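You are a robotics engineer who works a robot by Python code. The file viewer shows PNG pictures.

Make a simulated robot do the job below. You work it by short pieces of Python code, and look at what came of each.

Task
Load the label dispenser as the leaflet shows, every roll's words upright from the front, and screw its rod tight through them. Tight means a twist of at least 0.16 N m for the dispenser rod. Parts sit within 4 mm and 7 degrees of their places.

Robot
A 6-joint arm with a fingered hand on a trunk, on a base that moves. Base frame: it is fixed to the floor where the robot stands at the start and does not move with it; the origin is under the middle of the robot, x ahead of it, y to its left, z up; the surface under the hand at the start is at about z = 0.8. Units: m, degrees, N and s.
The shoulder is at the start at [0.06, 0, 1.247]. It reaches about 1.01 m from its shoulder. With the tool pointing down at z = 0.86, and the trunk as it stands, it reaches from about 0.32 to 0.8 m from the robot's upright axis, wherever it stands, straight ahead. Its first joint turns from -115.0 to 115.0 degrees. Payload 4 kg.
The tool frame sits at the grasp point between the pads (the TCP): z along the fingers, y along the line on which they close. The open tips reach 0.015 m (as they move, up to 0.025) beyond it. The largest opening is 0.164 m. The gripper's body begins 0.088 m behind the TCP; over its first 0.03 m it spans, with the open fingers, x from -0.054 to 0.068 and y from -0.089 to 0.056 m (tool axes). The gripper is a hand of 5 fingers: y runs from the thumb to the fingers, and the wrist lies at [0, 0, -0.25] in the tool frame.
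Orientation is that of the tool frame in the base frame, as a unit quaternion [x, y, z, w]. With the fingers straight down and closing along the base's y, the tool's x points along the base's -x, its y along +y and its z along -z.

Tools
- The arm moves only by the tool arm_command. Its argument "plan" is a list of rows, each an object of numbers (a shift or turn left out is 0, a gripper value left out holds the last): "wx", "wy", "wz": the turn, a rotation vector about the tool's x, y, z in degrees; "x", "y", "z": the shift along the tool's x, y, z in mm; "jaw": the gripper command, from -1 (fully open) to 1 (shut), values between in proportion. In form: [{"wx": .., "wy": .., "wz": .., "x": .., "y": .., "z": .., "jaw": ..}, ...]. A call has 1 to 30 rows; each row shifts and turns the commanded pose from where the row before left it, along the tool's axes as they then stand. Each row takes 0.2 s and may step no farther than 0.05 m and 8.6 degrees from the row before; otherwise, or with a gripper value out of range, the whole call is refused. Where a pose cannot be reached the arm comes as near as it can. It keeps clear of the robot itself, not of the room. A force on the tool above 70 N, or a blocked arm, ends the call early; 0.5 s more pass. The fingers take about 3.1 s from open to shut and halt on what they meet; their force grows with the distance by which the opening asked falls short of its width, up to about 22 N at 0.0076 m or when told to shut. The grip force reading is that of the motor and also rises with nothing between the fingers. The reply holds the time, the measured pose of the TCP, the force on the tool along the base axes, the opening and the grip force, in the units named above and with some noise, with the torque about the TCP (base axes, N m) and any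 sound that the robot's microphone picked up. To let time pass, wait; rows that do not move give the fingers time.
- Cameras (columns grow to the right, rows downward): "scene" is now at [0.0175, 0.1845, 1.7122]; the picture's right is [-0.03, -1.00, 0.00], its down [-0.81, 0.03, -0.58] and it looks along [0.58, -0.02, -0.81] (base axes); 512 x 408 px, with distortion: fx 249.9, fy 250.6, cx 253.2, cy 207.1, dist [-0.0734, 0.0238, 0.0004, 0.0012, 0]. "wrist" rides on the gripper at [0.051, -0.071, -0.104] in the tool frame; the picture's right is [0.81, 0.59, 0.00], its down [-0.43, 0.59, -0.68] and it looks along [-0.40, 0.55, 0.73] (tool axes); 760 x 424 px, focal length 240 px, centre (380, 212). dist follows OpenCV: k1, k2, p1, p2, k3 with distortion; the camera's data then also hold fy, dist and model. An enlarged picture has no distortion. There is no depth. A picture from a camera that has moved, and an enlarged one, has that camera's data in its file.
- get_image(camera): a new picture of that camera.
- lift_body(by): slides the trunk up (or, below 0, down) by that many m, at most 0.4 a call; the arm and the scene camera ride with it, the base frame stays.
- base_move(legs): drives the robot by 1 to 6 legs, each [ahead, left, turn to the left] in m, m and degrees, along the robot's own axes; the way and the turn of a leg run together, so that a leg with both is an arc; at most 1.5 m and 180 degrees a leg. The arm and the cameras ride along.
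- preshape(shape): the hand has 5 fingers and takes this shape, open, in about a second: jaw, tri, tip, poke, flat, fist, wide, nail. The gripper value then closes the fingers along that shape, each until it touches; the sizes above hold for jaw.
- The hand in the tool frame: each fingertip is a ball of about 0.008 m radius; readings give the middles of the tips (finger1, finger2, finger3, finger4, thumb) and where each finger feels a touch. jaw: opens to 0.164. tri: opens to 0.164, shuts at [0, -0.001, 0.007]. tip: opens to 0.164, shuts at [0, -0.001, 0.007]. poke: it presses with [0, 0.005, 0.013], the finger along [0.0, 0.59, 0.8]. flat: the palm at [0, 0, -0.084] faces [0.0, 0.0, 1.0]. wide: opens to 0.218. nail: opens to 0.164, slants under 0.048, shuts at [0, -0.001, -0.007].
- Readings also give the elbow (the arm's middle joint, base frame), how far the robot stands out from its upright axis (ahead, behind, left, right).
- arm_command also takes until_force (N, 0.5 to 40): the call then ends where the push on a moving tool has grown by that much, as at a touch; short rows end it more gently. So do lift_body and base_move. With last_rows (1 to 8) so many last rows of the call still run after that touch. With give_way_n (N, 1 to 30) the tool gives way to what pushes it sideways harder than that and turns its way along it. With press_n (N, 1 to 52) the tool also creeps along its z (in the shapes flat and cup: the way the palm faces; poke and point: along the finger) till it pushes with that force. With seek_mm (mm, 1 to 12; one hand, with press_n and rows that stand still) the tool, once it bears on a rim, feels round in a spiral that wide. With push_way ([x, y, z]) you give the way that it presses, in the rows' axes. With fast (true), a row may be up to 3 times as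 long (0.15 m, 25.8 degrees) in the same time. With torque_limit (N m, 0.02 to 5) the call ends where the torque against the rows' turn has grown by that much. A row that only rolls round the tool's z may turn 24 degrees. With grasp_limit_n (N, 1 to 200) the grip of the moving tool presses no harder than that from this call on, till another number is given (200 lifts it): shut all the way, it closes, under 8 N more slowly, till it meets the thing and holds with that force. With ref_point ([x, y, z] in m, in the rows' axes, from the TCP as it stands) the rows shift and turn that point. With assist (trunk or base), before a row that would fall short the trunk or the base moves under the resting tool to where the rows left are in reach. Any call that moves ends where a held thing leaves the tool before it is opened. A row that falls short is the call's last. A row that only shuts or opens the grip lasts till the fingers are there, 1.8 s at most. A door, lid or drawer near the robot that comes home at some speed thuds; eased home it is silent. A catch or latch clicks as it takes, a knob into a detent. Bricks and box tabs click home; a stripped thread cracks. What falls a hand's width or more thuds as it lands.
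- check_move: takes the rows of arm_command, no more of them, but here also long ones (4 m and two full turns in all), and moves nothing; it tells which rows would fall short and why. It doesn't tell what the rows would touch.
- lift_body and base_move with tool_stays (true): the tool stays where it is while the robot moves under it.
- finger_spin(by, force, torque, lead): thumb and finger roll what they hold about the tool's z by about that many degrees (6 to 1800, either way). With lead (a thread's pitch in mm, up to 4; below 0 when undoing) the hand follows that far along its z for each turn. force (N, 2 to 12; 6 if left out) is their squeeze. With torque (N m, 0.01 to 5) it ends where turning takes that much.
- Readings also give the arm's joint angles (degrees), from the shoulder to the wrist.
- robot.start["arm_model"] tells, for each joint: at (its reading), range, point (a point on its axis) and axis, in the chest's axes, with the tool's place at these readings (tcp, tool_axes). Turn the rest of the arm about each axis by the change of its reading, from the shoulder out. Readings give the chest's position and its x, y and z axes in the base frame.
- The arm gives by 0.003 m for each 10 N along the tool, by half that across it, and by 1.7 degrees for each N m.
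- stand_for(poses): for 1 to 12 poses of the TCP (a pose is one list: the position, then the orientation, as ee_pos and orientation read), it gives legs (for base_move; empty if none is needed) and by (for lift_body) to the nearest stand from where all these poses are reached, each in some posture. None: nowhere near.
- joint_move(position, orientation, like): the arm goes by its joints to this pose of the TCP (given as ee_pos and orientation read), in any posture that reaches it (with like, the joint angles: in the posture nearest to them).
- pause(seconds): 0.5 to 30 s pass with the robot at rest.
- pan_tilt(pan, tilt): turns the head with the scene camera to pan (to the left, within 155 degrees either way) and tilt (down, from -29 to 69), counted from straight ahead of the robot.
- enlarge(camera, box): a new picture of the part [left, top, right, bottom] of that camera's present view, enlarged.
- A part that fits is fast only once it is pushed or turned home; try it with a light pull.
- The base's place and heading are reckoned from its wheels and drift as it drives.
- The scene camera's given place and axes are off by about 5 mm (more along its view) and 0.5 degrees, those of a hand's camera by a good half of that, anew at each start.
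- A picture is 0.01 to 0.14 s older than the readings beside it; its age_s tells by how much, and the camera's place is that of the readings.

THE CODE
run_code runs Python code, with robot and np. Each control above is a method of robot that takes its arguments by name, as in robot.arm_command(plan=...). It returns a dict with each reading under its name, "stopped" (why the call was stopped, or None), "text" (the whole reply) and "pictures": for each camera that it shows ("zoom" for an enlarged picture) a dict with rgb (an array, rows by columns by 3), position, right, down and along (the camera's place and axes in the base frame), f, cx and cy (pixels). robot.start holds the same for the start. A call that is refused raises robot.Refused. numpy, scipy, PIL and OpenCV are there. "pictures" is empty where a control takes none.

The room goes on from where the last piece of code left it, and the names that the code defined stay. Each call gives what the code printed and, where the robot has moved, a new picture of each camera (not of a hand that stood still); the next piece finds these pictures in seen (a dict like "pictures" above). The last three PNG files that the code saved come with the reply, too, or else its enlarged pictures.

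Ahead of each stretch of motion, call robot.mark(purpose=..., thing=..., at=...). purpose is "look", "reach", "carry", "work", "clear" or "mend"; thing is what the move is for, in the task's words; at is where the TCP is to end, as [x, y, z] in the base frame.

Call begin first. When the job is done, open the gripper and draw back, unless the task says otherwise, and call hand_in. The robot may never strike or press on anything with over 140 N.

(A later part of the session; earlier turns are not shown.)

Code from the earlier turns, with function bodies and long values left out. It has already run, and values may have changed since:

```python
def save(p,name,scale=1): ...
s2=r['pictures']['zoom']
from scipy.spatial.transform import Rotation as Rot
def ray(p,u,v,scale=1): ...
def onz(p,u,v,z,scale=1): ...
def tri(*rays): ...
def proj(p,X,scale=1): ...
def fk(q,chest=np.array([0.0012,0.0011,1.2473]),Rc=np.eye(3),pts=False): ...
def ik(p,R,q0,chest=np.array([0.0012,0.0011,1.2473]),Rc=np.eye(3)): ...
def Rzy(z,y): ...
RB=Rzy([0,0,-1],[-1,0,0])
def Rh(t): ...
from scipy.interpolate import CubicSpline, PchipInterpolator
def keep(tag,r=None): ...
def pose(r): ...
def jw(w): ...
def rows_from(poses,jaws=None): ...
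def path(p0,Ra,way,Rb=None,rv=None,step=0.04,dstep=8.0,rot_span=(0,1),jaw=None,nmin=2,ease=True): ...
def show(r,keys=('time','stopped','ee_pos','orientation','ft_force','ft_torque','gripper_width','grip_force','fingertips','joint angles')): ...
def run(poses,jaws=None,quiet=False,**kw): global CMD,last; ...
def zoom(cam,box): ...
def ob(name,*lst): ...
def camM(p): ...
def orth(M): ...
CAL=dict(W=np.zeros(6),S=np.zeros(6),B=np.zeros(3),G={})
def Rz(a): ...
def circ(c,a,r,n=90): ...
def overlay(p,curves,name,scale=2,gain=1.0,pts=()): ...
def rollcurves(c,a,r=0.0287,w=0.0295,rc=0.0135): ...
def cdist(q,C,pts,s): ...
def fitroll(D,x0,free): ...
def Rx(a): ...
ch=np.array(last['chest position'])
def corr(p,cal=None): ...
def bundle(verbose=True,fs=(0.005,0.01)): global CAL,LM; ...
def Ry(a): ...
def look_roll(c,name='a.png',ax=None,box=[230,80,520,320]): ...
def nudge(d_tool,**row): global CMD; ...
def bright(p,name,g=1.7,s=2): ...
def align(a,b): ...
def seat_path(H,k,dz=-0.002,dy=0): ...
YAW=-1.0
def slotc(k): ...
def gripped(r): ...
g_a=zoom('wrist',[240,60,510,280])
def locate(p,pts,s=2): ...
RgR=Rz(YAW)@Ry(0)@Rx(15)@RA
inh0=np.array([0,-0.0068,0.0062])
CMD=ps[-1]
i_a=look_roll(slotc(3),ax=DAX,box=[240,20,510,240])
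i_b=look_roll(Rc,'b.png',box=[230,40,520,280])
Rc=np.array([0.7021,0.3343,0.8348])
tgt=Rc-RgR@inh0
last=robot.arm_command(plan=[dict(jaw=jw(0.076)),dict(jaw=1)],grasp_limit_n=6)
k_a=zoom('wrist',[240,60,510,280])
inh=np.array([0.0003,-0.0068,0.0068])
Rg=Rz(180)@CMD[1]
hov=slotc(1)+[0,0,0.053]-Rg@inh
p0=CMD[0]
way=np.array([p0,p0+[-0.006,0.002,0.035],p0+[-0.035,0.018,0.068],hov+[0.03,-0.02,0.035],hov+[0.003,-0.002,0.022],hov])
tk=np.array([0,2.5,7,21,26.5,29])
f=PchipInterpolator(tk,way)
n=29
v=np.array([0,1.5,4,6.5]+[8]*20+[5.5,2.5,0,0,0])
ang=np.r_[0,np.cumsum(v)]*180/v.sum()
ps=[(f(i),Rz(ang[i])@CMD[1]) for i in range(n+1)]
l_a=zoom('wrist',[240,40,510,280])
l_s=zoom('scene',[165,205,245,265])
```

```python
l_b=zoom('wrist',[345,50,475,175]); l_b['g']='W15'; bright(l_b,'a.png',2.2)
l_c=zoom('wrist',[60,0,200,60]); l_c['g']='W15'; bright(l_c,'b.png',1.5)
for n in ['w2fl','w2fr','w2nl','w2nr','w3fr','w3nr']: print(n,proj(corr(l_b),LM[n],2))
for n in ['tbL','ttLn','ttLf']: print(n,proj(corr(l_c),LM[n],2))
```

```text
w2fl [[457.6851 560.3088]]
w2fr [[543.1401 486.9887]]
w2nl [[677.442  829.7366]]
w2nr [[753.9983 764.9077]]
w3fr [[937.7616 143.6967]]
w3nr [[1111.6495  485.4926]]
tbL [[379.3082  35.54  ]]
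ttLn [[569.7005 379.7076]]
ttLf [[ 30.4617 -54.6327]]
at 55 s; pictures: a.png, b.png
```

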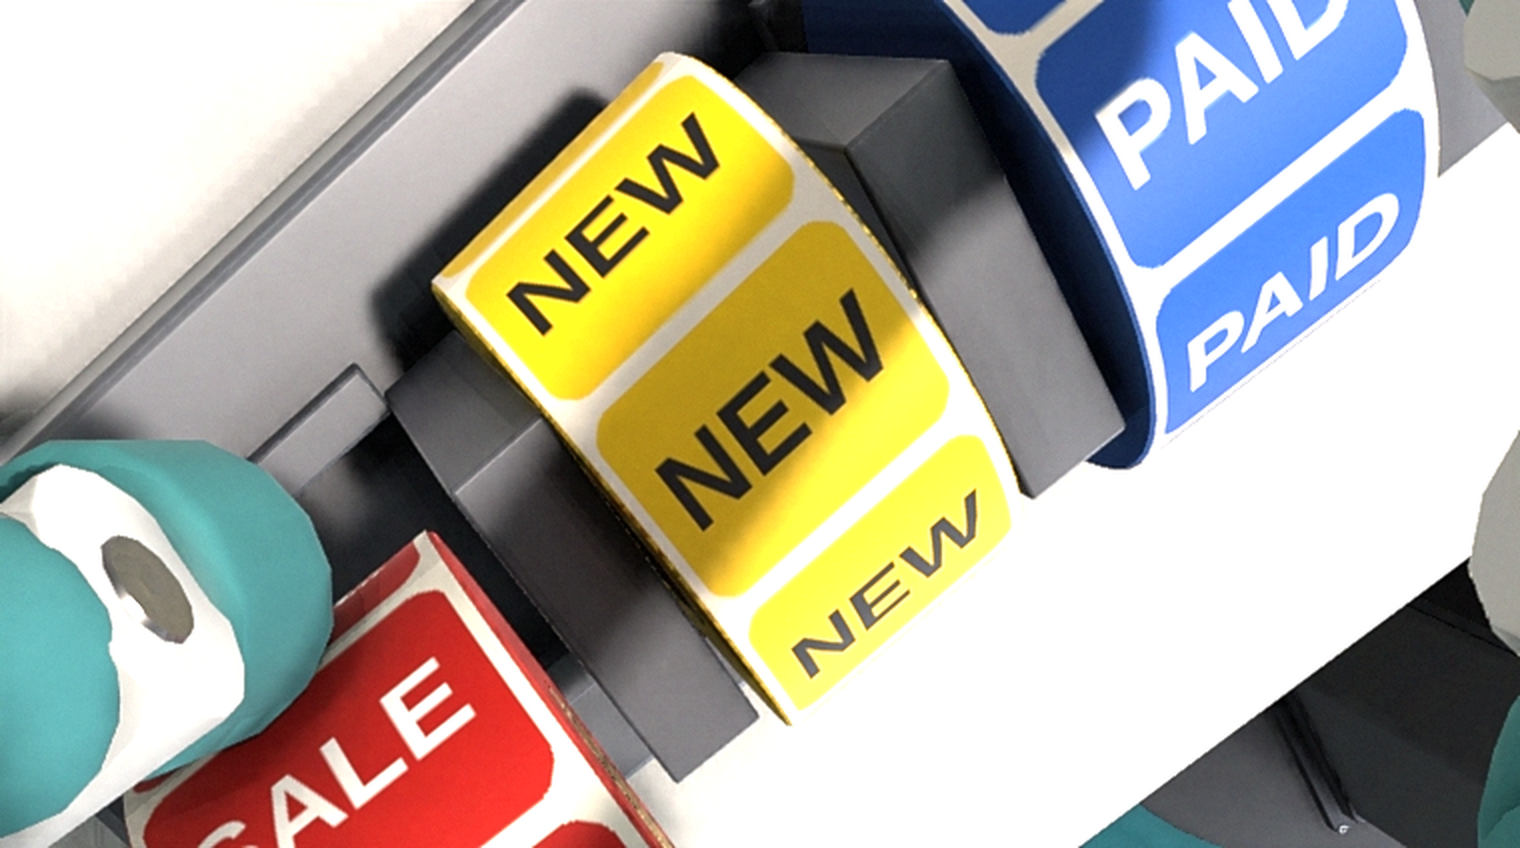

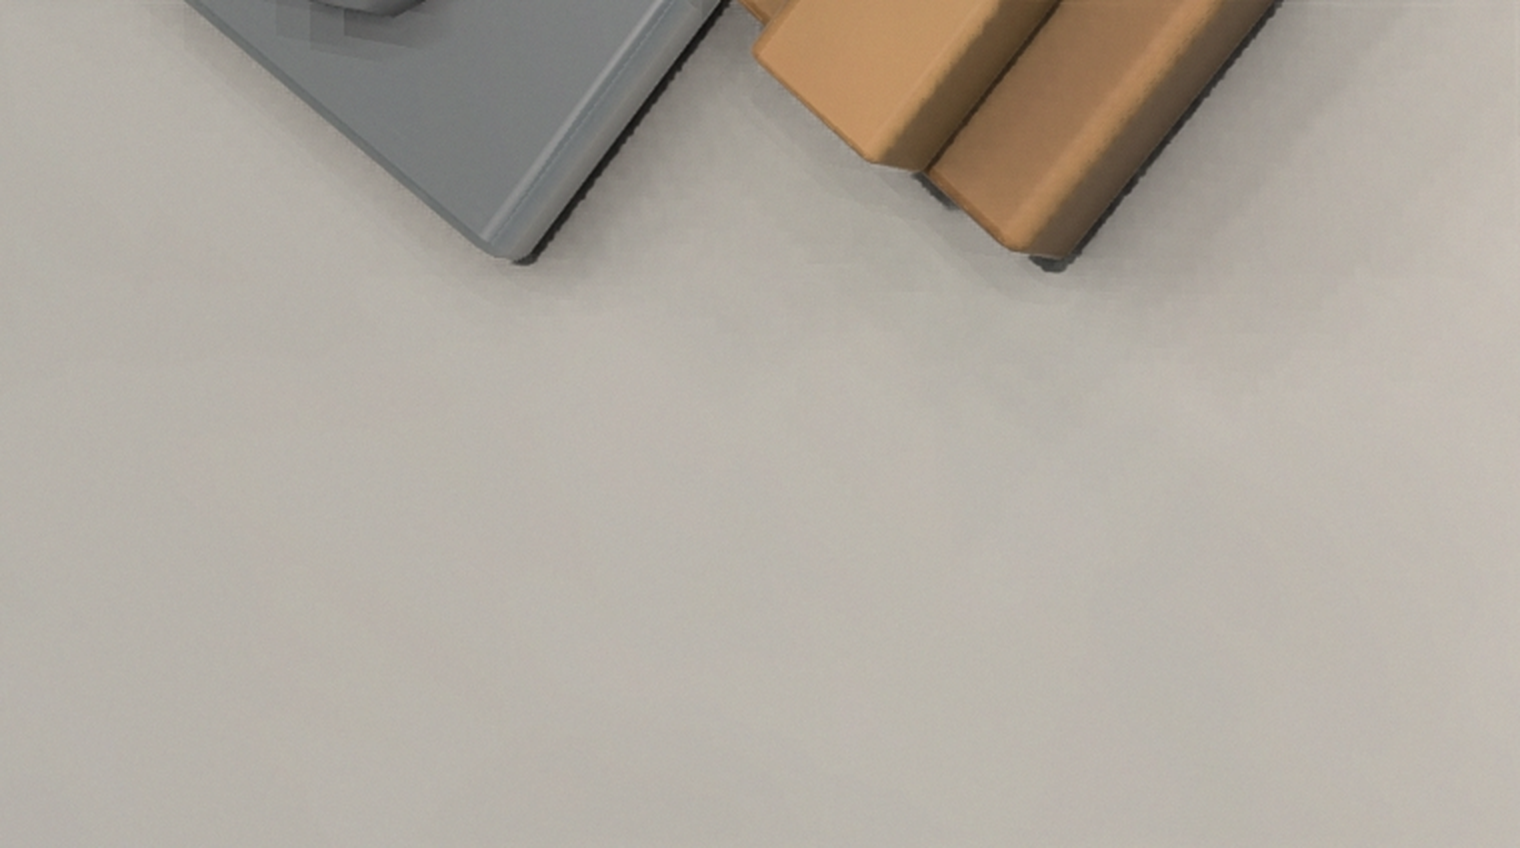

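```python
for n,u,v in [('w2fl',455,493),('w2fr',544,419),('w2nl',677,783),('w2nr',759,718),('w3fr',948,60),('w3nr',1126,428),('w3fl',847,150),('w3nl',1033,499)]: ob(n,(l_b,u,v,2))
ob('ttLn',(l_c,500,252,2)); ob('w3fl',(g_a,906,369,2),(s2,537,329,2.5),(t_b,563,330,2.5)); ob('w3nl',(s2,523,473,2.5),(t_b,548,488,2.5))
for n,u,v in [('w1fl',1450,237),('w1fr',1376,279),('w1nr',1333,11),('w2fl',1161,409),('w2nl',1079,187),('w3fl',917,555),('w4fr',668,708),('w4nr',529,573),('w5fl',534,788),('w5fr',497,811),('w5nl',381,676),('w5nr',345,701),('h1',1295,135)]: ob(n,(i_a,u,v,2))
ob('h1',(s2,198,443,2.5),(t_b,207,445,2.5))
for n,u,v in [('tbR',392,613),('ttRf',405,656),('leaf',688,703)]: ob(n,(i_b,u,v,2))
bundle()
print({g:(v[:3]*1000).round(1) for g,v in CAL['G'].items() if g[0]=='W'})
```

```text
cost 145.79216582704493 W [ 0.8553 -0.313   2.8574] [ 0.0741  0.0322 -0.0047] sd [0.4058 0.8775 1.0447]
S [-3.6128 -6.5625 -4.4737] [-0.22    0.1412  0.3977]
B [-0.6219 -0.6482 -0.1342] {'W': np.float64(0.0008635157161676406), 'S': np.float64(-0.011597127416102996)} [2.2182 5.856 ]
blueR [0.7026 0.261  0.8358] sd [0.5 0.6 1.4] max (0.3, 'W1')
dbR [0.5433 0.2583 0.805 ] sd [0.4 0.4 1.3] max (0.9, 'W0')
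h1 [0.5451 0.4458 0.854 ] sd [1.3 1.  2.7] max (0.7, 'S1')
h5 [0.5432 0.2703 0.8521] sd [0.4 0.5 1.3] max (0.4, 'S0')
leaf [0.7844 0.2649 0.8038] sd [0.4 0.4 1.3] max (0.9, 'W1')
rbL [0.7018 0.156  0.8034] sd [0.6 0.8 1.6] max (1.4, 'S0')
rodtip [0.7023 0.1712 0.8325] sd [0.4 0.5 1.4] max (0.8, 'W10')
rtLn [0.69   0.1667 0.8021] sd [0.4 0.5 1.3] max (0.6, 'S0')
tbL [0.7069 0.4881 0.8049] sd [0.5 0.4 1.3] max (0.6, 'S6')
tbR [0.7024 0.2331 0.8048] sd [0.4 0.4 1.3] max (0.5, 'S2')
ttLf [0.7185 0.4974 0.8034] sd [0.5 0.4 1.3] max (0.6, 'S6')
ttLn [0.6957 0.4977 0.8022] sd [0.5 0.4 1.3] max (0.4, 'S0')
ttRf [0.7137 0.2239 0.8031] sd [0.4 0.4 1.3] max (0.9, 'S0')
ttRn [0.691  0.2242 0.8027] sd [0.4 0.4 1.3] max (0.8, 'S0')
w1fl [0.5652 0.457  0.8671] sd [0.4 0.4 1.3] max (0.5, 'W12')
w1fr [0.5651 0.4465 0.8671] sd [0.5 0.4 1.4] max (0.4, 'S6')
w1nl [0.5284 0.4578 0.8657] sd [0.8 0.4 1.9] max (0.2, 'S1')
w1nr [0.5274 0.4471 0.8677] sd [0.5 0.4 1.4] max (0.2, 'W9')
w2fl [0.5641 0.4127 0.8678] sd [0.3 0.3 1.3] max (0.3, 'W15')
w2fr [0.5638 0.4025 0.8678] sd [0.3 0.3 1.3] max (0.3, 'S6')
w2nl [0.5268 0.4132 0.8676] sd [0.3 0.3 1.3] max (0.2, 'W15')
w2nr [0.5267 0.4029 0.8676] sd [0.3 0.3 1.3] max (0.4, 'S6')
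w3fl [0.5635 0.3686 0.8676] sd [0.3 0.3 1.3] max (0.3, 'W11')
w3fr [0.5634 0.3583 0.8677] sd [0.3 0.3 1.3] max (0.3, 'S1')
w3nl [0.5261 0.3693 0.8673] sd [0.4 0.4 1.3] max (0.2, 'W15')
w3nr [0.5259 0.3588 0.8677] sd [0.3 0.3 1.3] max (0.3, 'W11')
w4fl [0.5625 0.3248 0.8682] sd [0.4 0.4 1.3] max (0.1, 'W9')
w4fr [0.5624 0.3142 0.8682] sd [0.4 0.4 1.3] max (0.1, 'W9')
w4nl [0.5254 0.3253 0.8669] sd [0.4 0.4 1.3] max (0.4, 'S0')
w4nr [0.5252 0.3146 0.8676] sd [0.4 0.4 1.3] max (0.3, 'S1')
w5fl [0.5618 0.2806 0.8682] sd [0.3 0.3 1.3] max (0.7, 'W0')
w5fr [0.5618 0.2701 0.8679] sd [0.3 0.3 1.3] max (0.8, 'W0')
w5nl [0.5245 0.2809 0.8683] sd [0.3 0.4 1.3] max (1.8, 'W0')
w5nr [0.5244 0.2706 0.868 ] sd [0.4 0.4 1.3] max (1.8, 'W0')
yelR [0.705  0.4297 0.8358] sd [0.9 0.5 1.9] max (1.1, 'S2')
{'W0': array([ 0. , -0.1, -0.4]), 'W1': array([-0.2, -0.3, -0.1]), 'W10': array([-0.8,  0.1, -0.2]), 'W11': array([ 0.8, -0.3,  0. ]), 'W12': array([ 0.1,  0.1, -0.2]), 'W13': array([ 0.4,  0.3, -0.3]), 'W15': array([-0.2,  0.2,  0.1]), 'W2': array([ 0.1,  0. , -0.2]), 'W3': array([ 0.2,  0.1, -0.5]), 'W4': array([0.1, 0.3, 0.7]), 'W5': array([-0.2, -0.1,  0.6]), 'W6': array([-0.3, -0. , -0.6]), 'W7': array([ 0.1, -0.8,  0.4]), 'W8': array([-0.2, -0.2, -0.1]), 'W9': array([-0.2,  0.7,  1.2])}
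at 55 s; pictures: none, as the robot has not moved
```

```python
SL={1:0.4299,2:0.3858,3:0.3417,4:0.2975}
DAX=np.array([0.0175,1,0]);DAX/=np.linalg.norm(DAX)
def slotc(k): return np.array([0.5454+0.0175*(SL[k]-0.41),SL[k],0.8505])
D=[(l_a,2,1,[(708,313),(750,375),(810,460),(880,560),(930,628),(716,313),(770,382),(850,490),(938,618)]),
   (l_a,2,0,[(553,462),(570,520),(605,580),(660,655),(715,705),(765,732)])]
p_,R_=pose(last)
H=fitroll(D,np.r_[p_+R_@inh,0.013,0,0.0289,0.0291,0.0143],[0,1,2,3,4]);print(H,R_.T@(H[:3]-p_),np.degrees(H[3:5]))
overlay(l_a,rollcurves(H[:3],[H[3],1,H[4]],*H[5:])+rollcurves(slotc(2),DAX,0.0289,0.0291)[:2]+rollcurves(slotc(3),DAX,0.0289,0.0291)[:2],'a.png',gain=1.4,pts=[LM[n] for n in LM if n[0]=='w']);
overlay(l_s,rollcurves(H[:3],[H[3],1,H[4]],*H[5:]),'b.png',scale=2.5,gain=1.4,pts=[LM[n] for n in LM if n[0]=='w']);
ps=seat_path(H,1,dz=0);print(ps[-1][0]);T=[ (ps[-1][0]+ps[-1][1]@np.array(t)) for t in last['fingertips']];print(np.round(T,4))
print('finger1 from axis',np.hypot(T[0][0]-slotc(3)[0],T[0][2]-0.8505))
```

```text
rms 0.35
[ 0.5451  0.4308  0.9046  0.0511 -0.0089  0.0289  0.0291  0.0143] [ 0.0001 -0.0076  0.0065] [ 2.9278 -0.5105]
[0.5372 0.4324 0.8554]
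[[0.5677 0.3454 0.8728]
 [0.5104 0.4113 0.8547]
 [0.5095 0.4494 0.8434]
 [0.5678 0.5291 0.8297]
 [0.5762 0.4321 0.8501]]
finger1 from axis 0.03242722428357721
at 55 s; pictures: a.png, b.png
```

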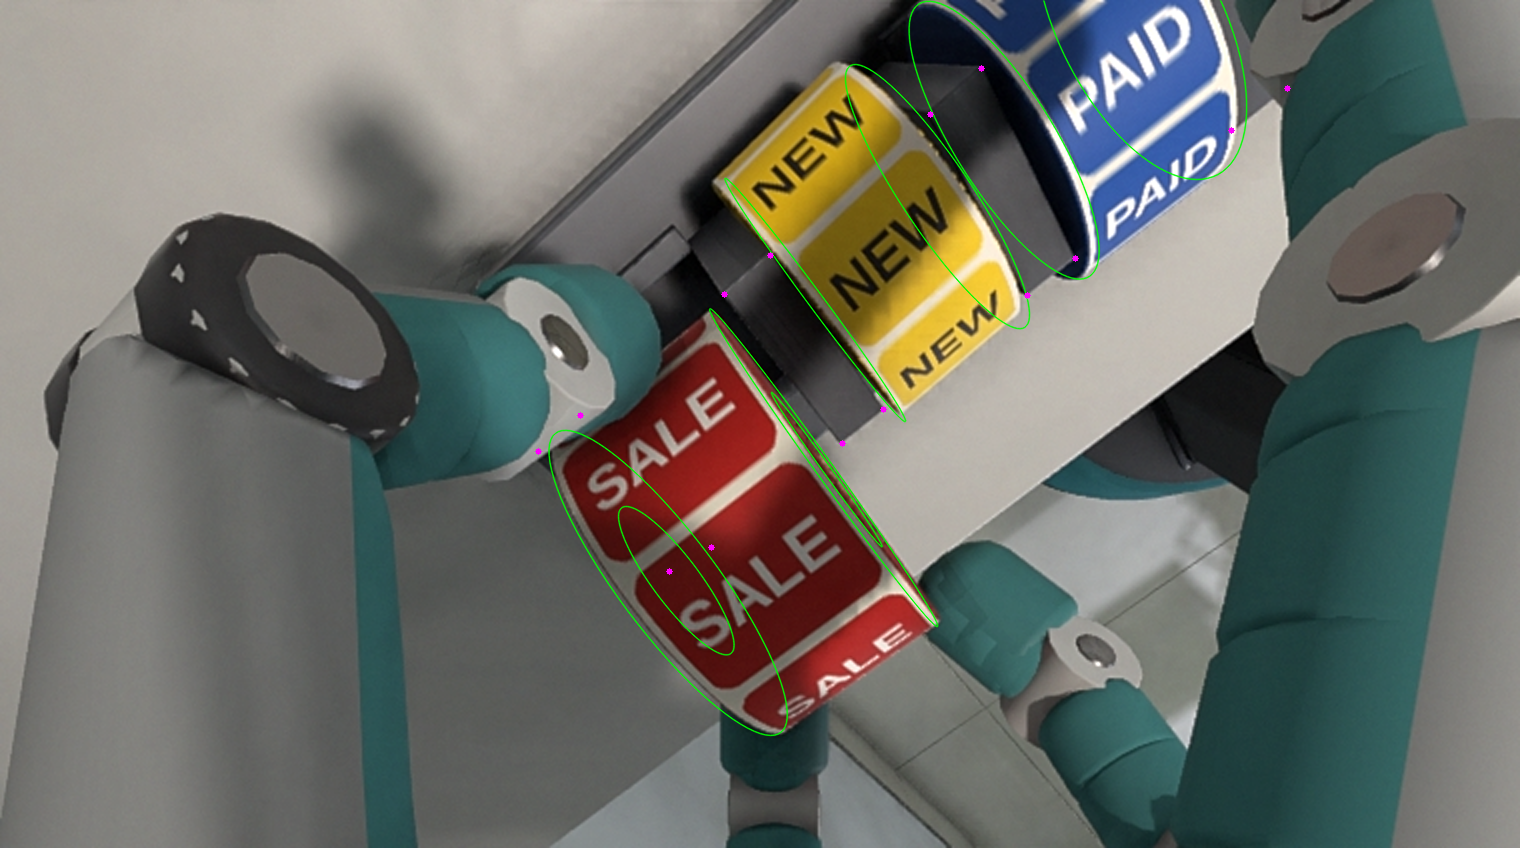

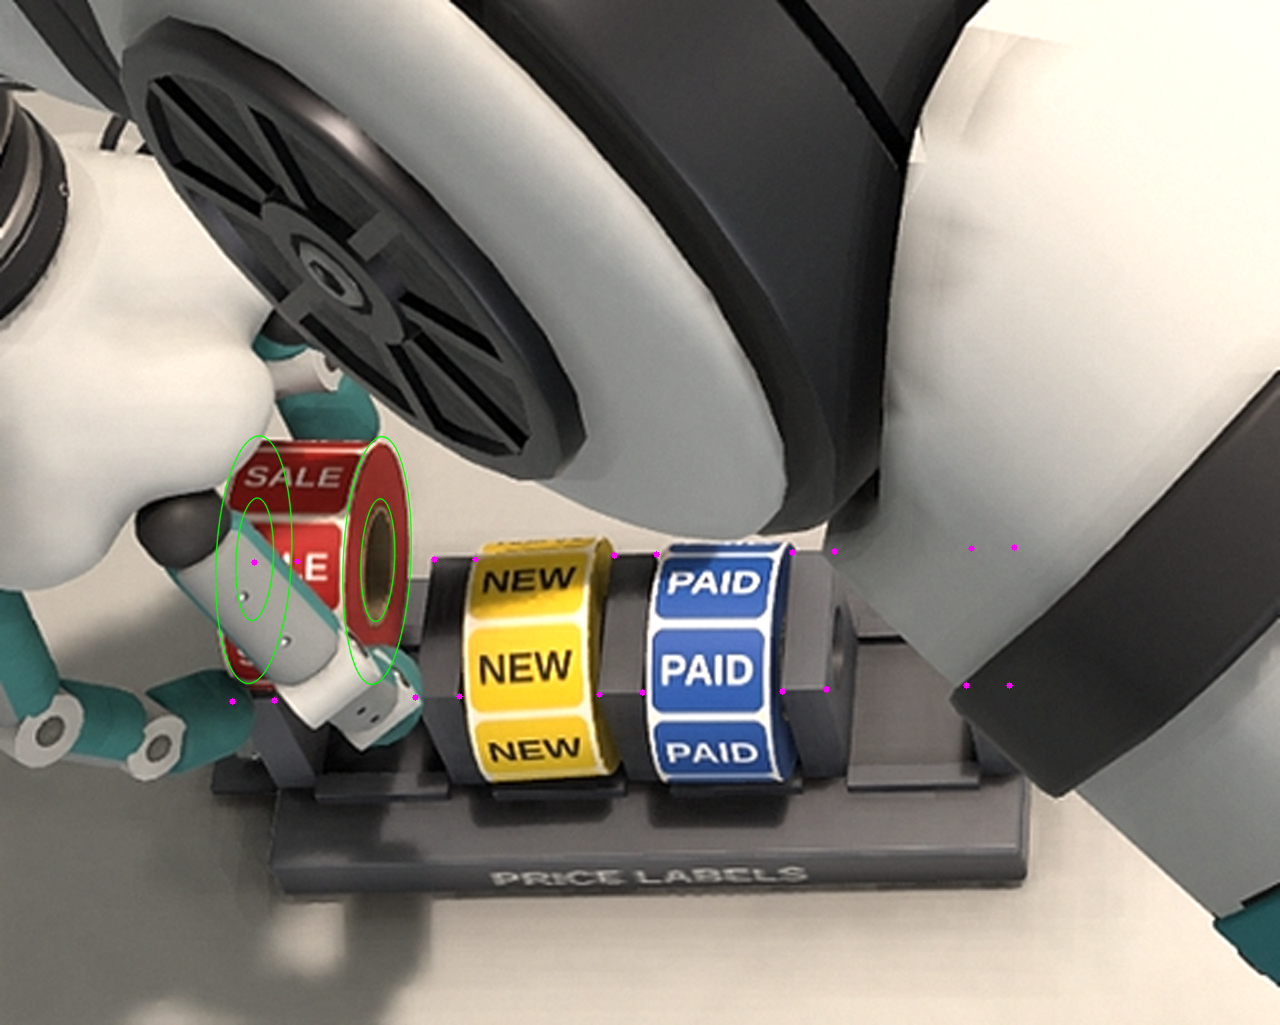

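```python
D2=D+[(l_s,2.5,1,[(385,441),(362,470),(349,515),(400,462),(408,510),(408,570),(402,625)]),(l_s,2.5,3,[(382,505),(374,627),(362,570),(393,565)]),(l_s,2.5,0,[(229,500)])]
H=fitroll(D2,H,[0,1,2,3,4,6]);print(H,np.degrees(H[3:5]))
def seat_path2(H,k,extra,dz=0.0,dy=0.0):
    dR=align(np.array([H[3],1,H[4]]),DAX);c=H[:3];goal=slotc(k)+[0,dy,dz]
    off=CMD[0]-c;c1=np.r_[goal[:2],c[2]-0.004]
    ps=path(*CMD,[c1+dR@off],dR@CMD[1],nmin=2)
    n=int(np.ceil((c1[2]-goal[2])/0.005))
    for i in range(1,n+1):
        ci=c1+(goal-c1)*i/n;a=np.clip((i-(n-4))/3,0,1);E=Rot.from_rotvec(np.radians(extra)*a).as_matrix()@dR
        ps.append((ci+E@off,E@CMD[1]))
    return ps
ps=seat_path2(H,1,np.array([-2.5,0,1.0]),dz=0.0005)
T=[ (ps[-1][0]+ps[-1][1]@np.array(t)) for t in last['fingertips']];print(np.round(T,4))
print('finger1 from axis',np.hypot(T[0][0]-slotc(3)[0],T[0][2]-0.8505))
robot.mark(purpose='carry',thing='red roll',at=ps[-1][0].tolist())
run(ps,until_force=2.5)
print(ps[-1][0])
m_a=look_roll(slotc(1),ax=DAX,box=[240,40,510,280])
m_s=zoom('scene',[165,205,245,265]); bright(m_s,'b.png',1.3,2.5)
```

```text
rms 0.43
[0.5443 0.4312 0.9035 0.0488 0.0009 0.0289 0.0296 0.0143] [2.7976 0.0501]
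[[0.5698 0.3468 0.8789]
 [0.5115 0.4107 0.8573]
 [0.51   0.4482 0.844 ]
 [0.5671 0.5279 0.826 ]
 [0.5769 0.4323 0.8516]]
finger1 from axis 0.03822851967923218
time: 57.6
ee_pos: [0.539, 0.4315, 0.8558]
orientation: [0.71, -0.688, 0.106, 0.104]
ft_force: [-0.2, 0.3, -0.1]
ft_torque: [-0.02, -0.03, 0.03]
gripper_width: 0.0588
grip_force: 5.8
fingertips: [[0.0891, -0.0291, 0.0051], [0.0199, 0.0272, 0.0059], [-0.0199, 0.0275, 0.0073], [-0.0995, -0.0321, 0.0009], [-0.0004, -0.0389, 0.0054]]
touch: [-, [0.0152, 0.0231, 0.0063], [-0.0154, 0.0225, 0.0056], -, [-0.0003, -0.0349, 0.0058]]
joint angles: [-51.9, 64.1, 0.0, 72.9, -13.0, 56.8, -121.6]
joints allow a turn about the tool's z of: [290.0, -50.0]
[0.538  0.4323 0.8569]
roll in tool [ 0.0002 -0.0067  0.0056]
at 58 s; pictures: scene, wrist, a.png, b.png
```

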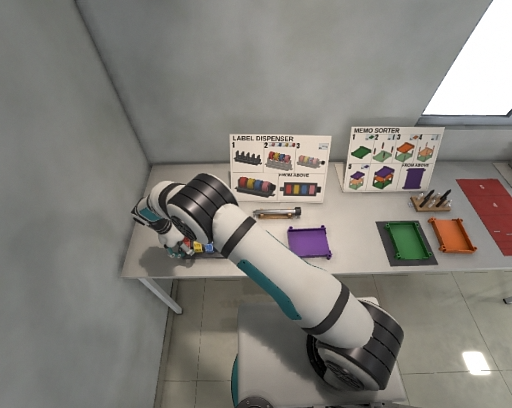

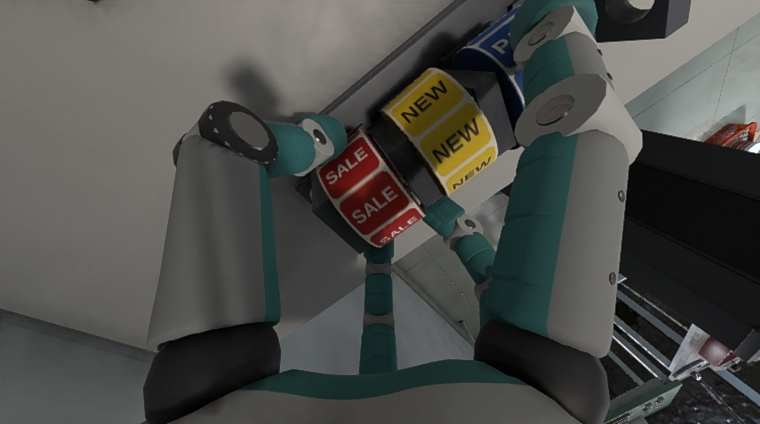

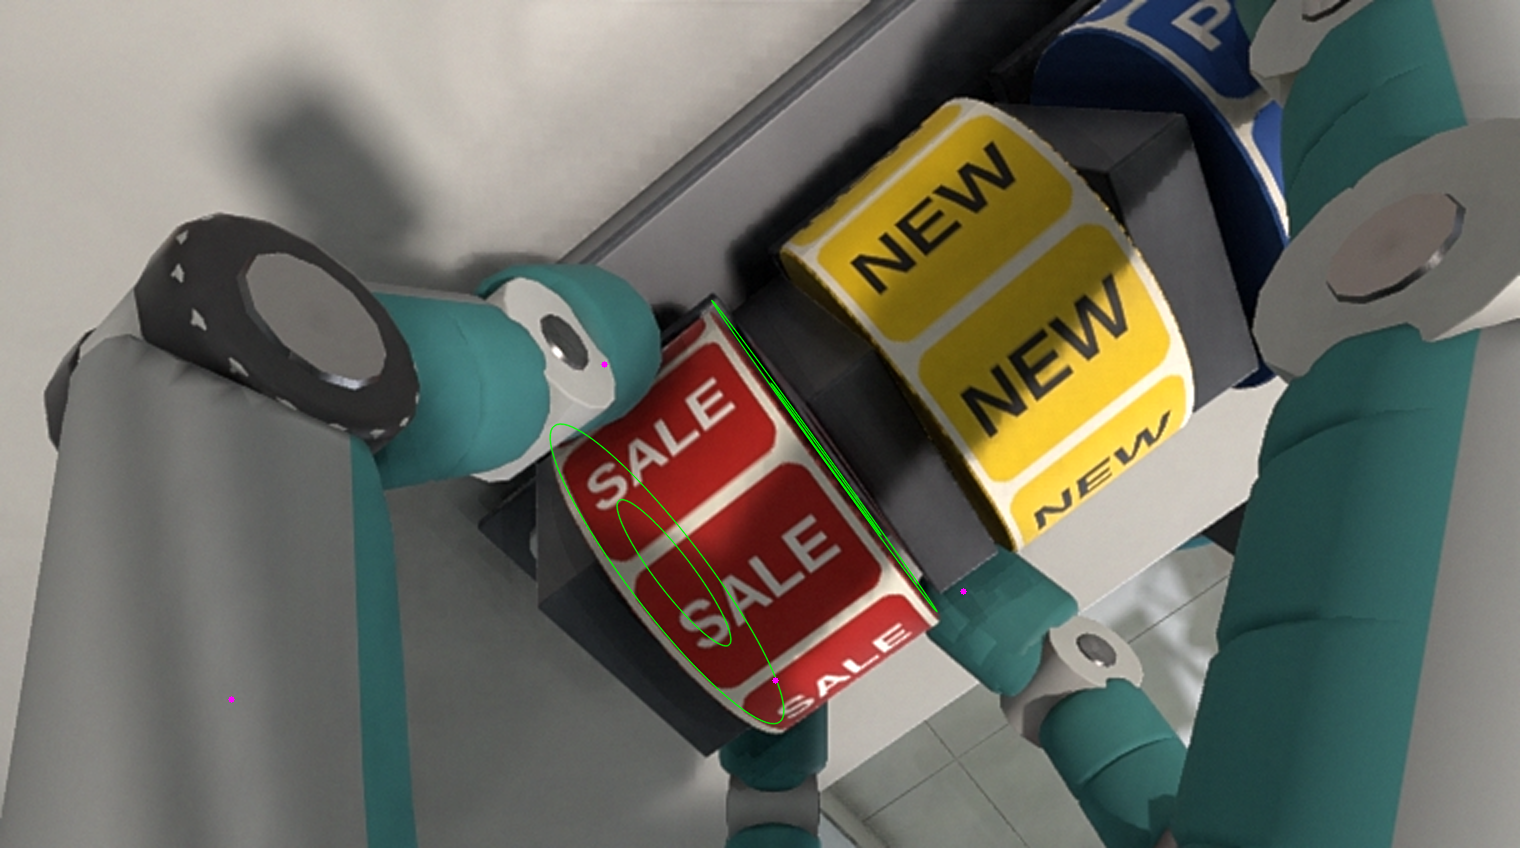

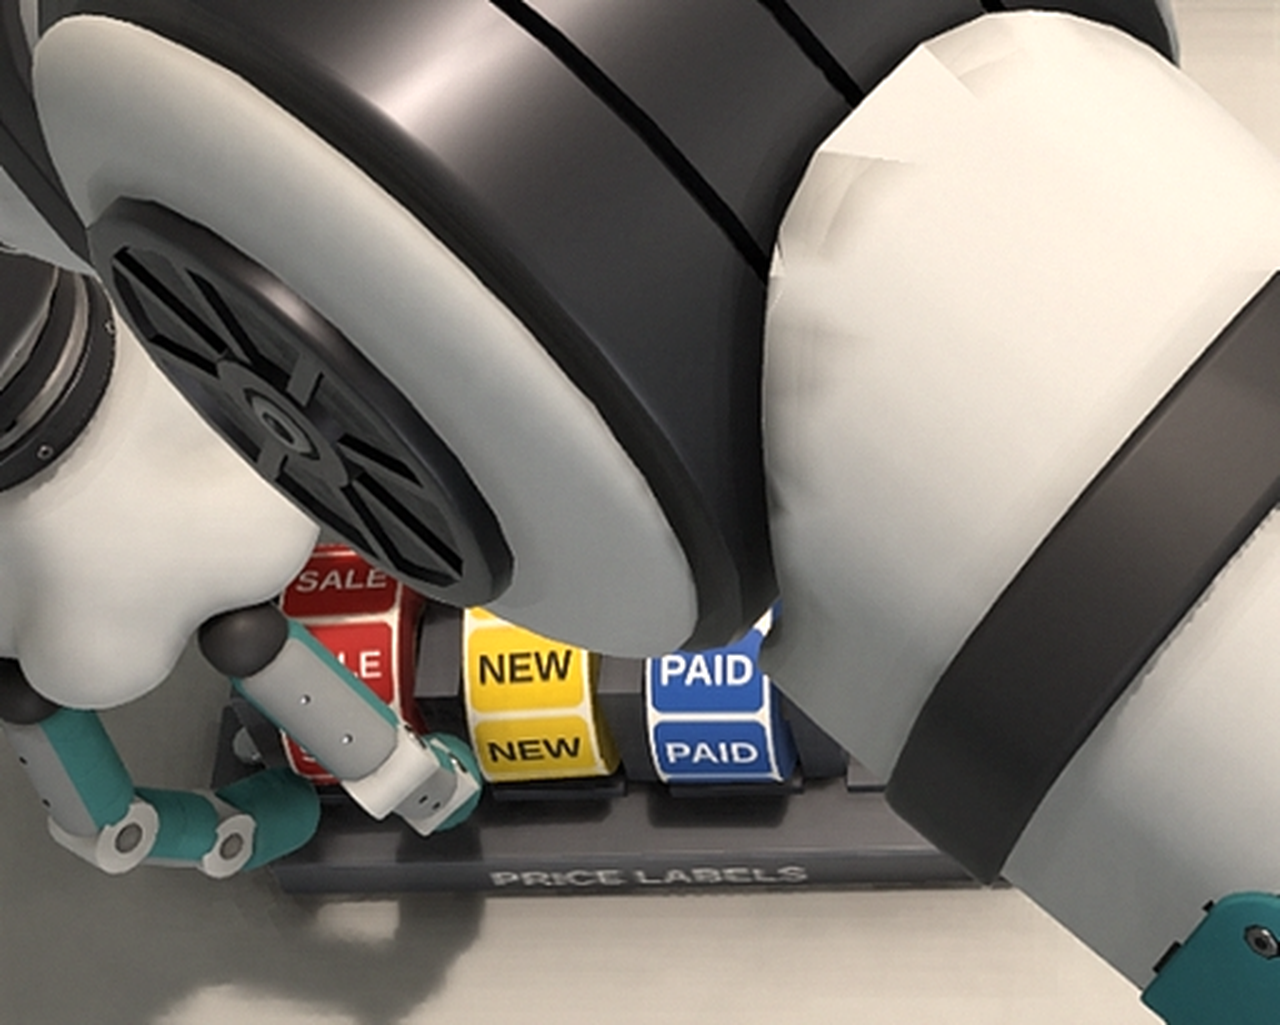

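```python
Pc=np.array([0.7043,0.3883,0.8357])
RgP=Rz(YAW)@Ry(-3)@Rx(-16)@RB
inh0=np.array([0,-0.0066,0.0062])
tgt=Pc-RgP@inh0
print(ik(tgt,RgP,last['joint angles'],ch),ik(slotc(4)+[0.007,0,0.006],Rz(-180)@RgP,[-30,50,0,100,20,20,10],ch))
robot.mark(purpose='clear',thing='red roll',at=(CMD[0]+[0,0,0.05]).tolist())
ps=path(*CMD,[CMD[0]+[0,0,0.055]],CMD[1],step=0.018)
last=robot.arm_command(plan=[dict(jaw=jw(0.088))]+rows_from(ps));CMD=ps[-1];show(last)
n_a=look_roll(slotc(1),ax=DAX,box=[240,20,510,240]); n_a['g']='W16'
robot.mark(purpose='reach',thing='pink roll',at=tgt.tolist())
ps=path(*CMD,[CMD[0]+[0.03,-0.008,0.018],tgt+[-0.04,0.008,0.078],tgt+[0,0,0.055]],RgP,step=0.035)
run(ps,[None]+[jw(0.094)]*(len(ps)-1))
n_b=look_roll(Pc,'b.png',box=[230,40,520,280]); n_b['g']='W17'
n_s=zoom('scene',[165,205,245,265]); bright(n_s,'c.png',1.3,2.5)
```

```text
(array([ -40.0563,   79.3365,    0.    ,   44.7532,  -15.3727,   65.2704, -130.9184]), np.float64(2.350681979747635e-11)) (array([-28.3526,  47.8971,   0.    , 109.855 ,  43.3798,  22.6763, -10.5784]), np.float64(2.3161182084971296e-13))
time: 60.2
ee_pos: [0.5398, 0.4322, 0.9119]
orientation: [0.711, -0.687, 0.11, 0.106]
ft_force: [0.1, 0.5, -0.2]
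ft_torque: [0.04, -0.01, -0.03]
gripper_width: 0.0879
grip_force: 0.0
fingertips: [[0.1113, -0.0365, -0.0112], [0.0296, 0.0423, 0.0072], [-0.0303, 0.0418, 0.0068], [-0.1123, -0.037, -0.011], [0.0007, -0.0515, 0.0069]]
joint angles: [-51.9, 57.8, 0.0, 75.6, -12.8, 60.5, -122.3]
joints allow a turn about the tool's z of: [290.0, -50.0]
roll in tool [-0.0161 -0.0058  0.0593]
time: 62.1
ee_pos: [0.6986, 0.3896, 0.8951]
orientation: [-0.693, 0.707, -0.115, -0.083]
ft_force: [-0.2, 1.2, 0.3]
ft_torque: [-0.03, 0.01, -0.02]
gripper_width: 0.0936
grip_force: 0.0
fingertips: [[0.1113, -0.0365, -0.0112], [0.032, 0.0447, 0.008], [-0.0325, 0.0443, 0.0073], [-0.1123, -0.037, -0.011], [0.0003, -0.0547, 0.007]]
joint angles: [-39.9, 72.0, 0.0, 49.8, -15.0, 67.2, -132.1]
joints allow a turn about the tool's z of: [300.0, -40.0]
roll in tool [-0.0153 -0.0029  0.0576]
at 62 s; pictures: scene, wrist, a.png, b.png, c.png
```

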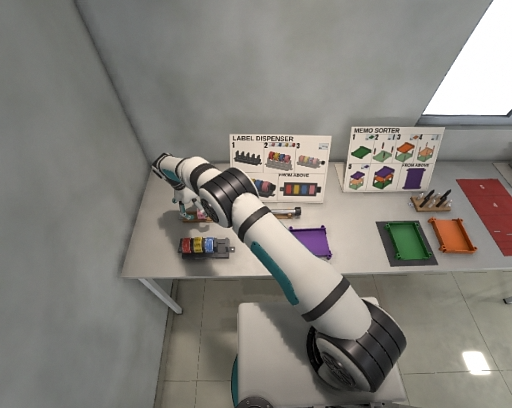

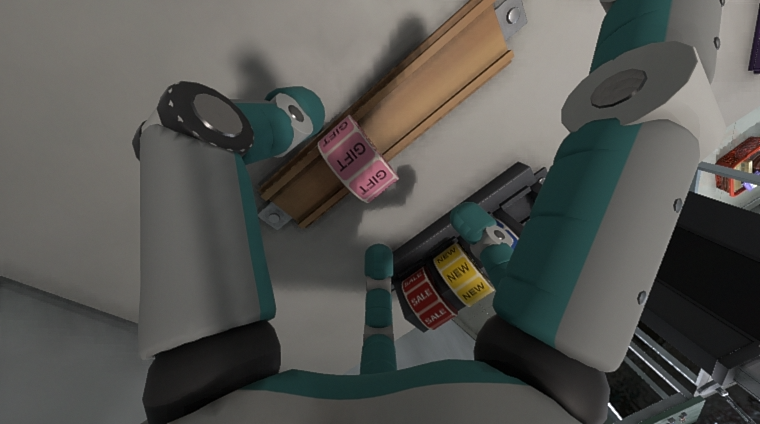

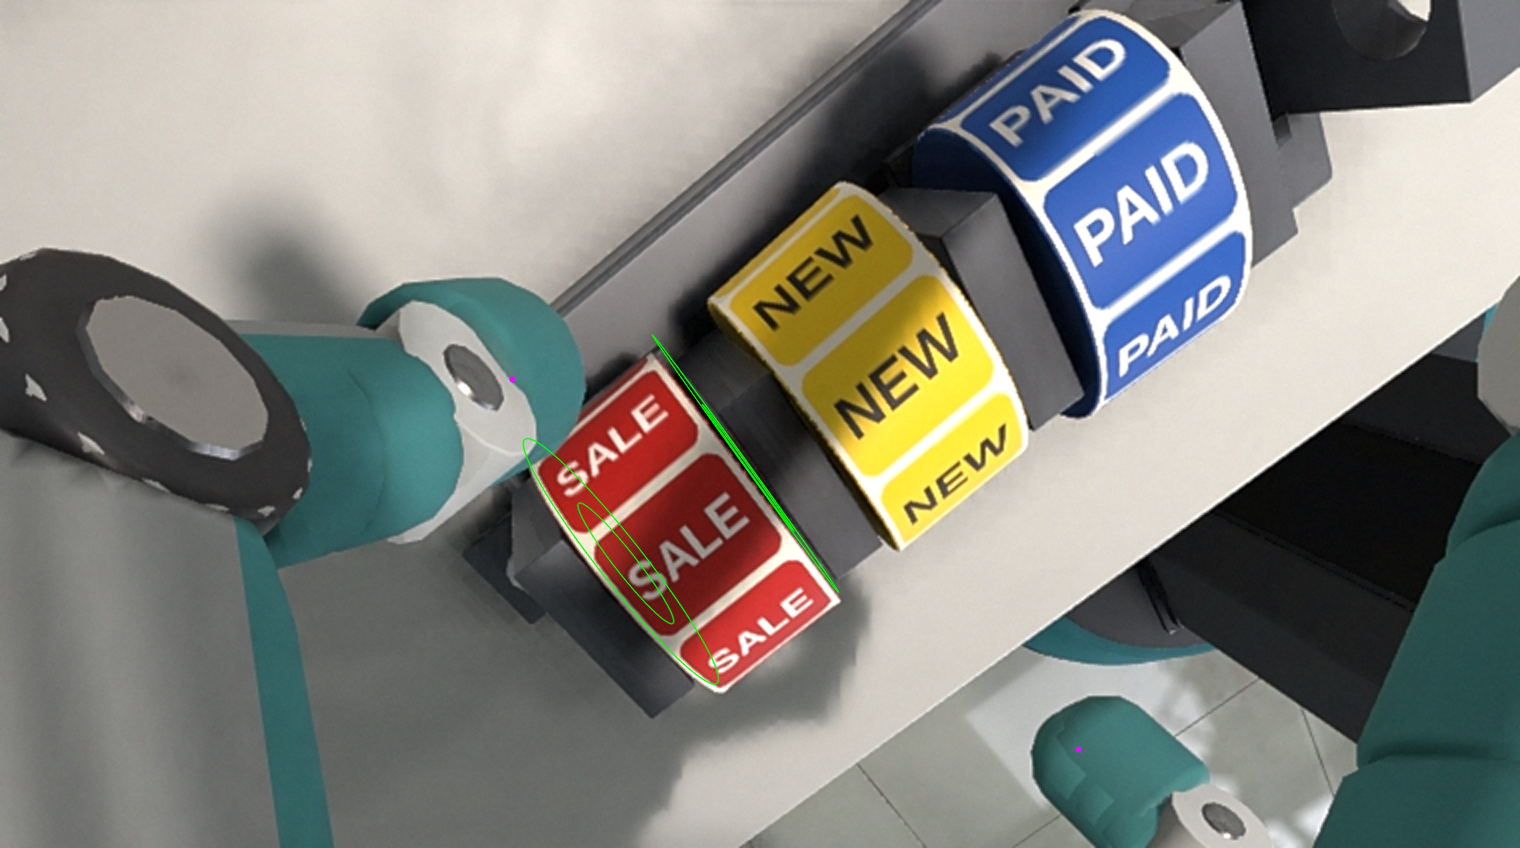

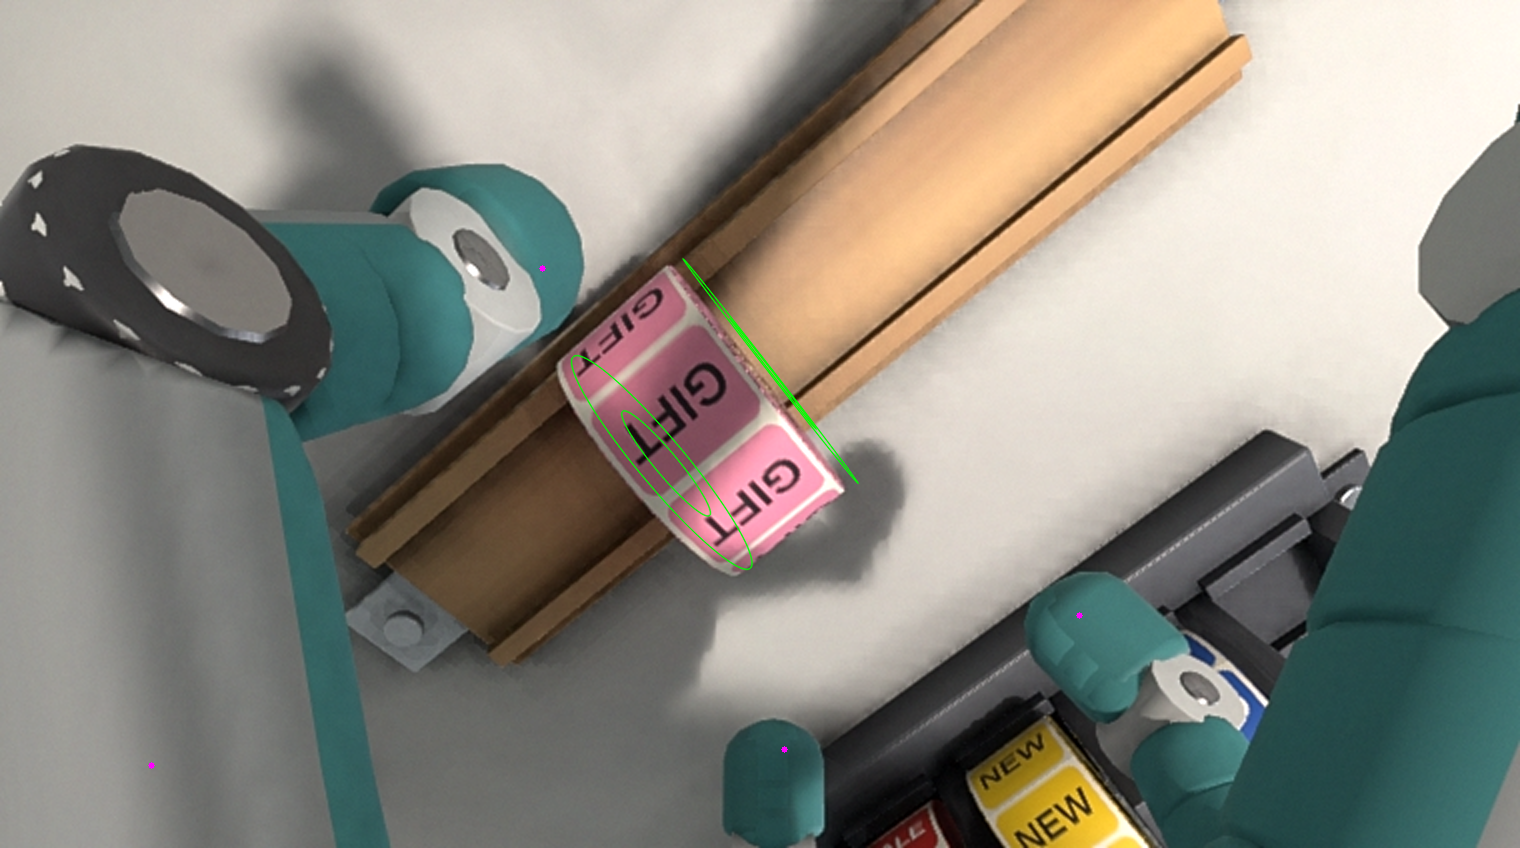

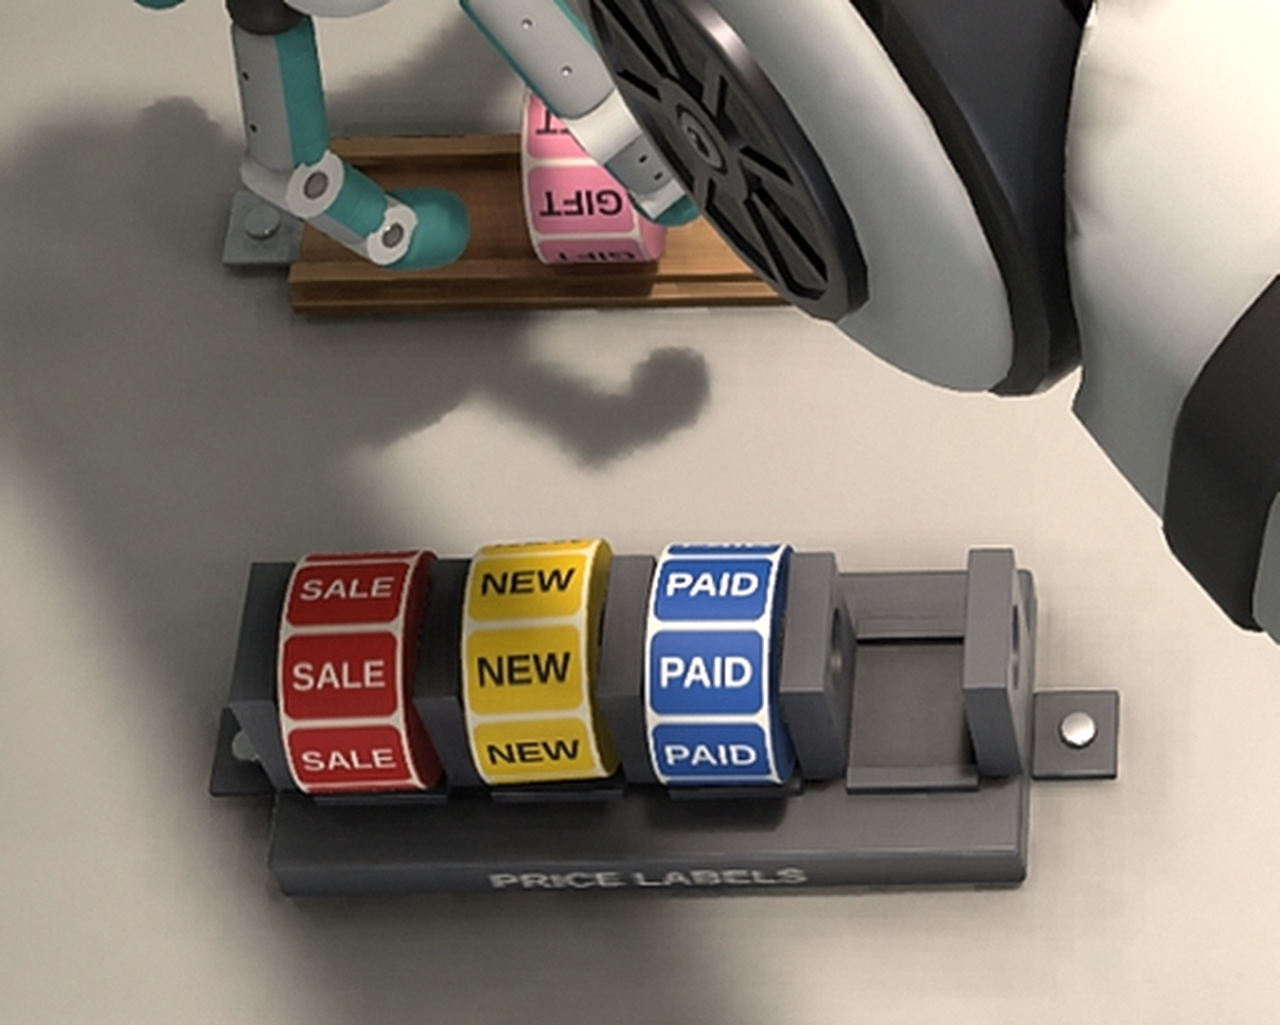

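```python
# nominal mount from all wrist zooms
Z=[v for v in list(globals().values()) if isinstance(v,dict) and v.get('cam')=='wrist' and 'ee' in v]
Tm=np.array([z['R'].T@(z['position']-z['ee']) for z in Z]);print(len(Z),Tm.mean(0),Tm.std(0))
MR=Rot.from_matrix([z['R'].T@orth(camM(z)) for z in Z]).mean().as_matrix();MT=Tm.mean(0);print(MR.T)
def toolpose(p):
    q=corr(p);M=camM(q);c=CAL['W'];M0=M@Rot.from_rotvec(c[3:]).as_matrix().T;pos=q['position']-M0@c[:3]
    R=M0@MR.T;return pos-R@MT,R
n_c=zoom('wrist',[470,0,560,50]);n_c['g']='W17';bright(n_c,'b.png',1.3)
for n in ['tbL','ttLn','ttLf']: print(n,proj(corr(n_b),LM[n],2))
for n in ['tbR','ttRn','ttRf']: print(n,proj(corr(n_c),LM[n],2))
print(toolpose(n_b)[0],toolpose(n_c)[0],last['ee_pos'],CMD[0])
```

```text
29 [ 0.051  -0.0706 -0.1035] [0.0007 0.0011 0.0011]
[[ 0.8093  0.5874  0.0002]
 [-0.4321  0.5956 -0.6772]
 [-0.3979  0.5479  0.7358]]
tbL [[410.8074 621.7706]]
ttLn [[421.8762 662.8022]]
ttLf [[350.4317 613.7023]]
tbR [[788.2579 203.1748]]
ttRn [[1006.7228  323.159 ]]
ttRf [[ 867.265  -229.2156]]
[0.7003 0.3915 0.8962] [0.7003 0.3915 0.8962] [0.6986, 0.3896, 0.8951] [0.6974 0.3901 0.8963]
at 62 s; pictures: b.png
```

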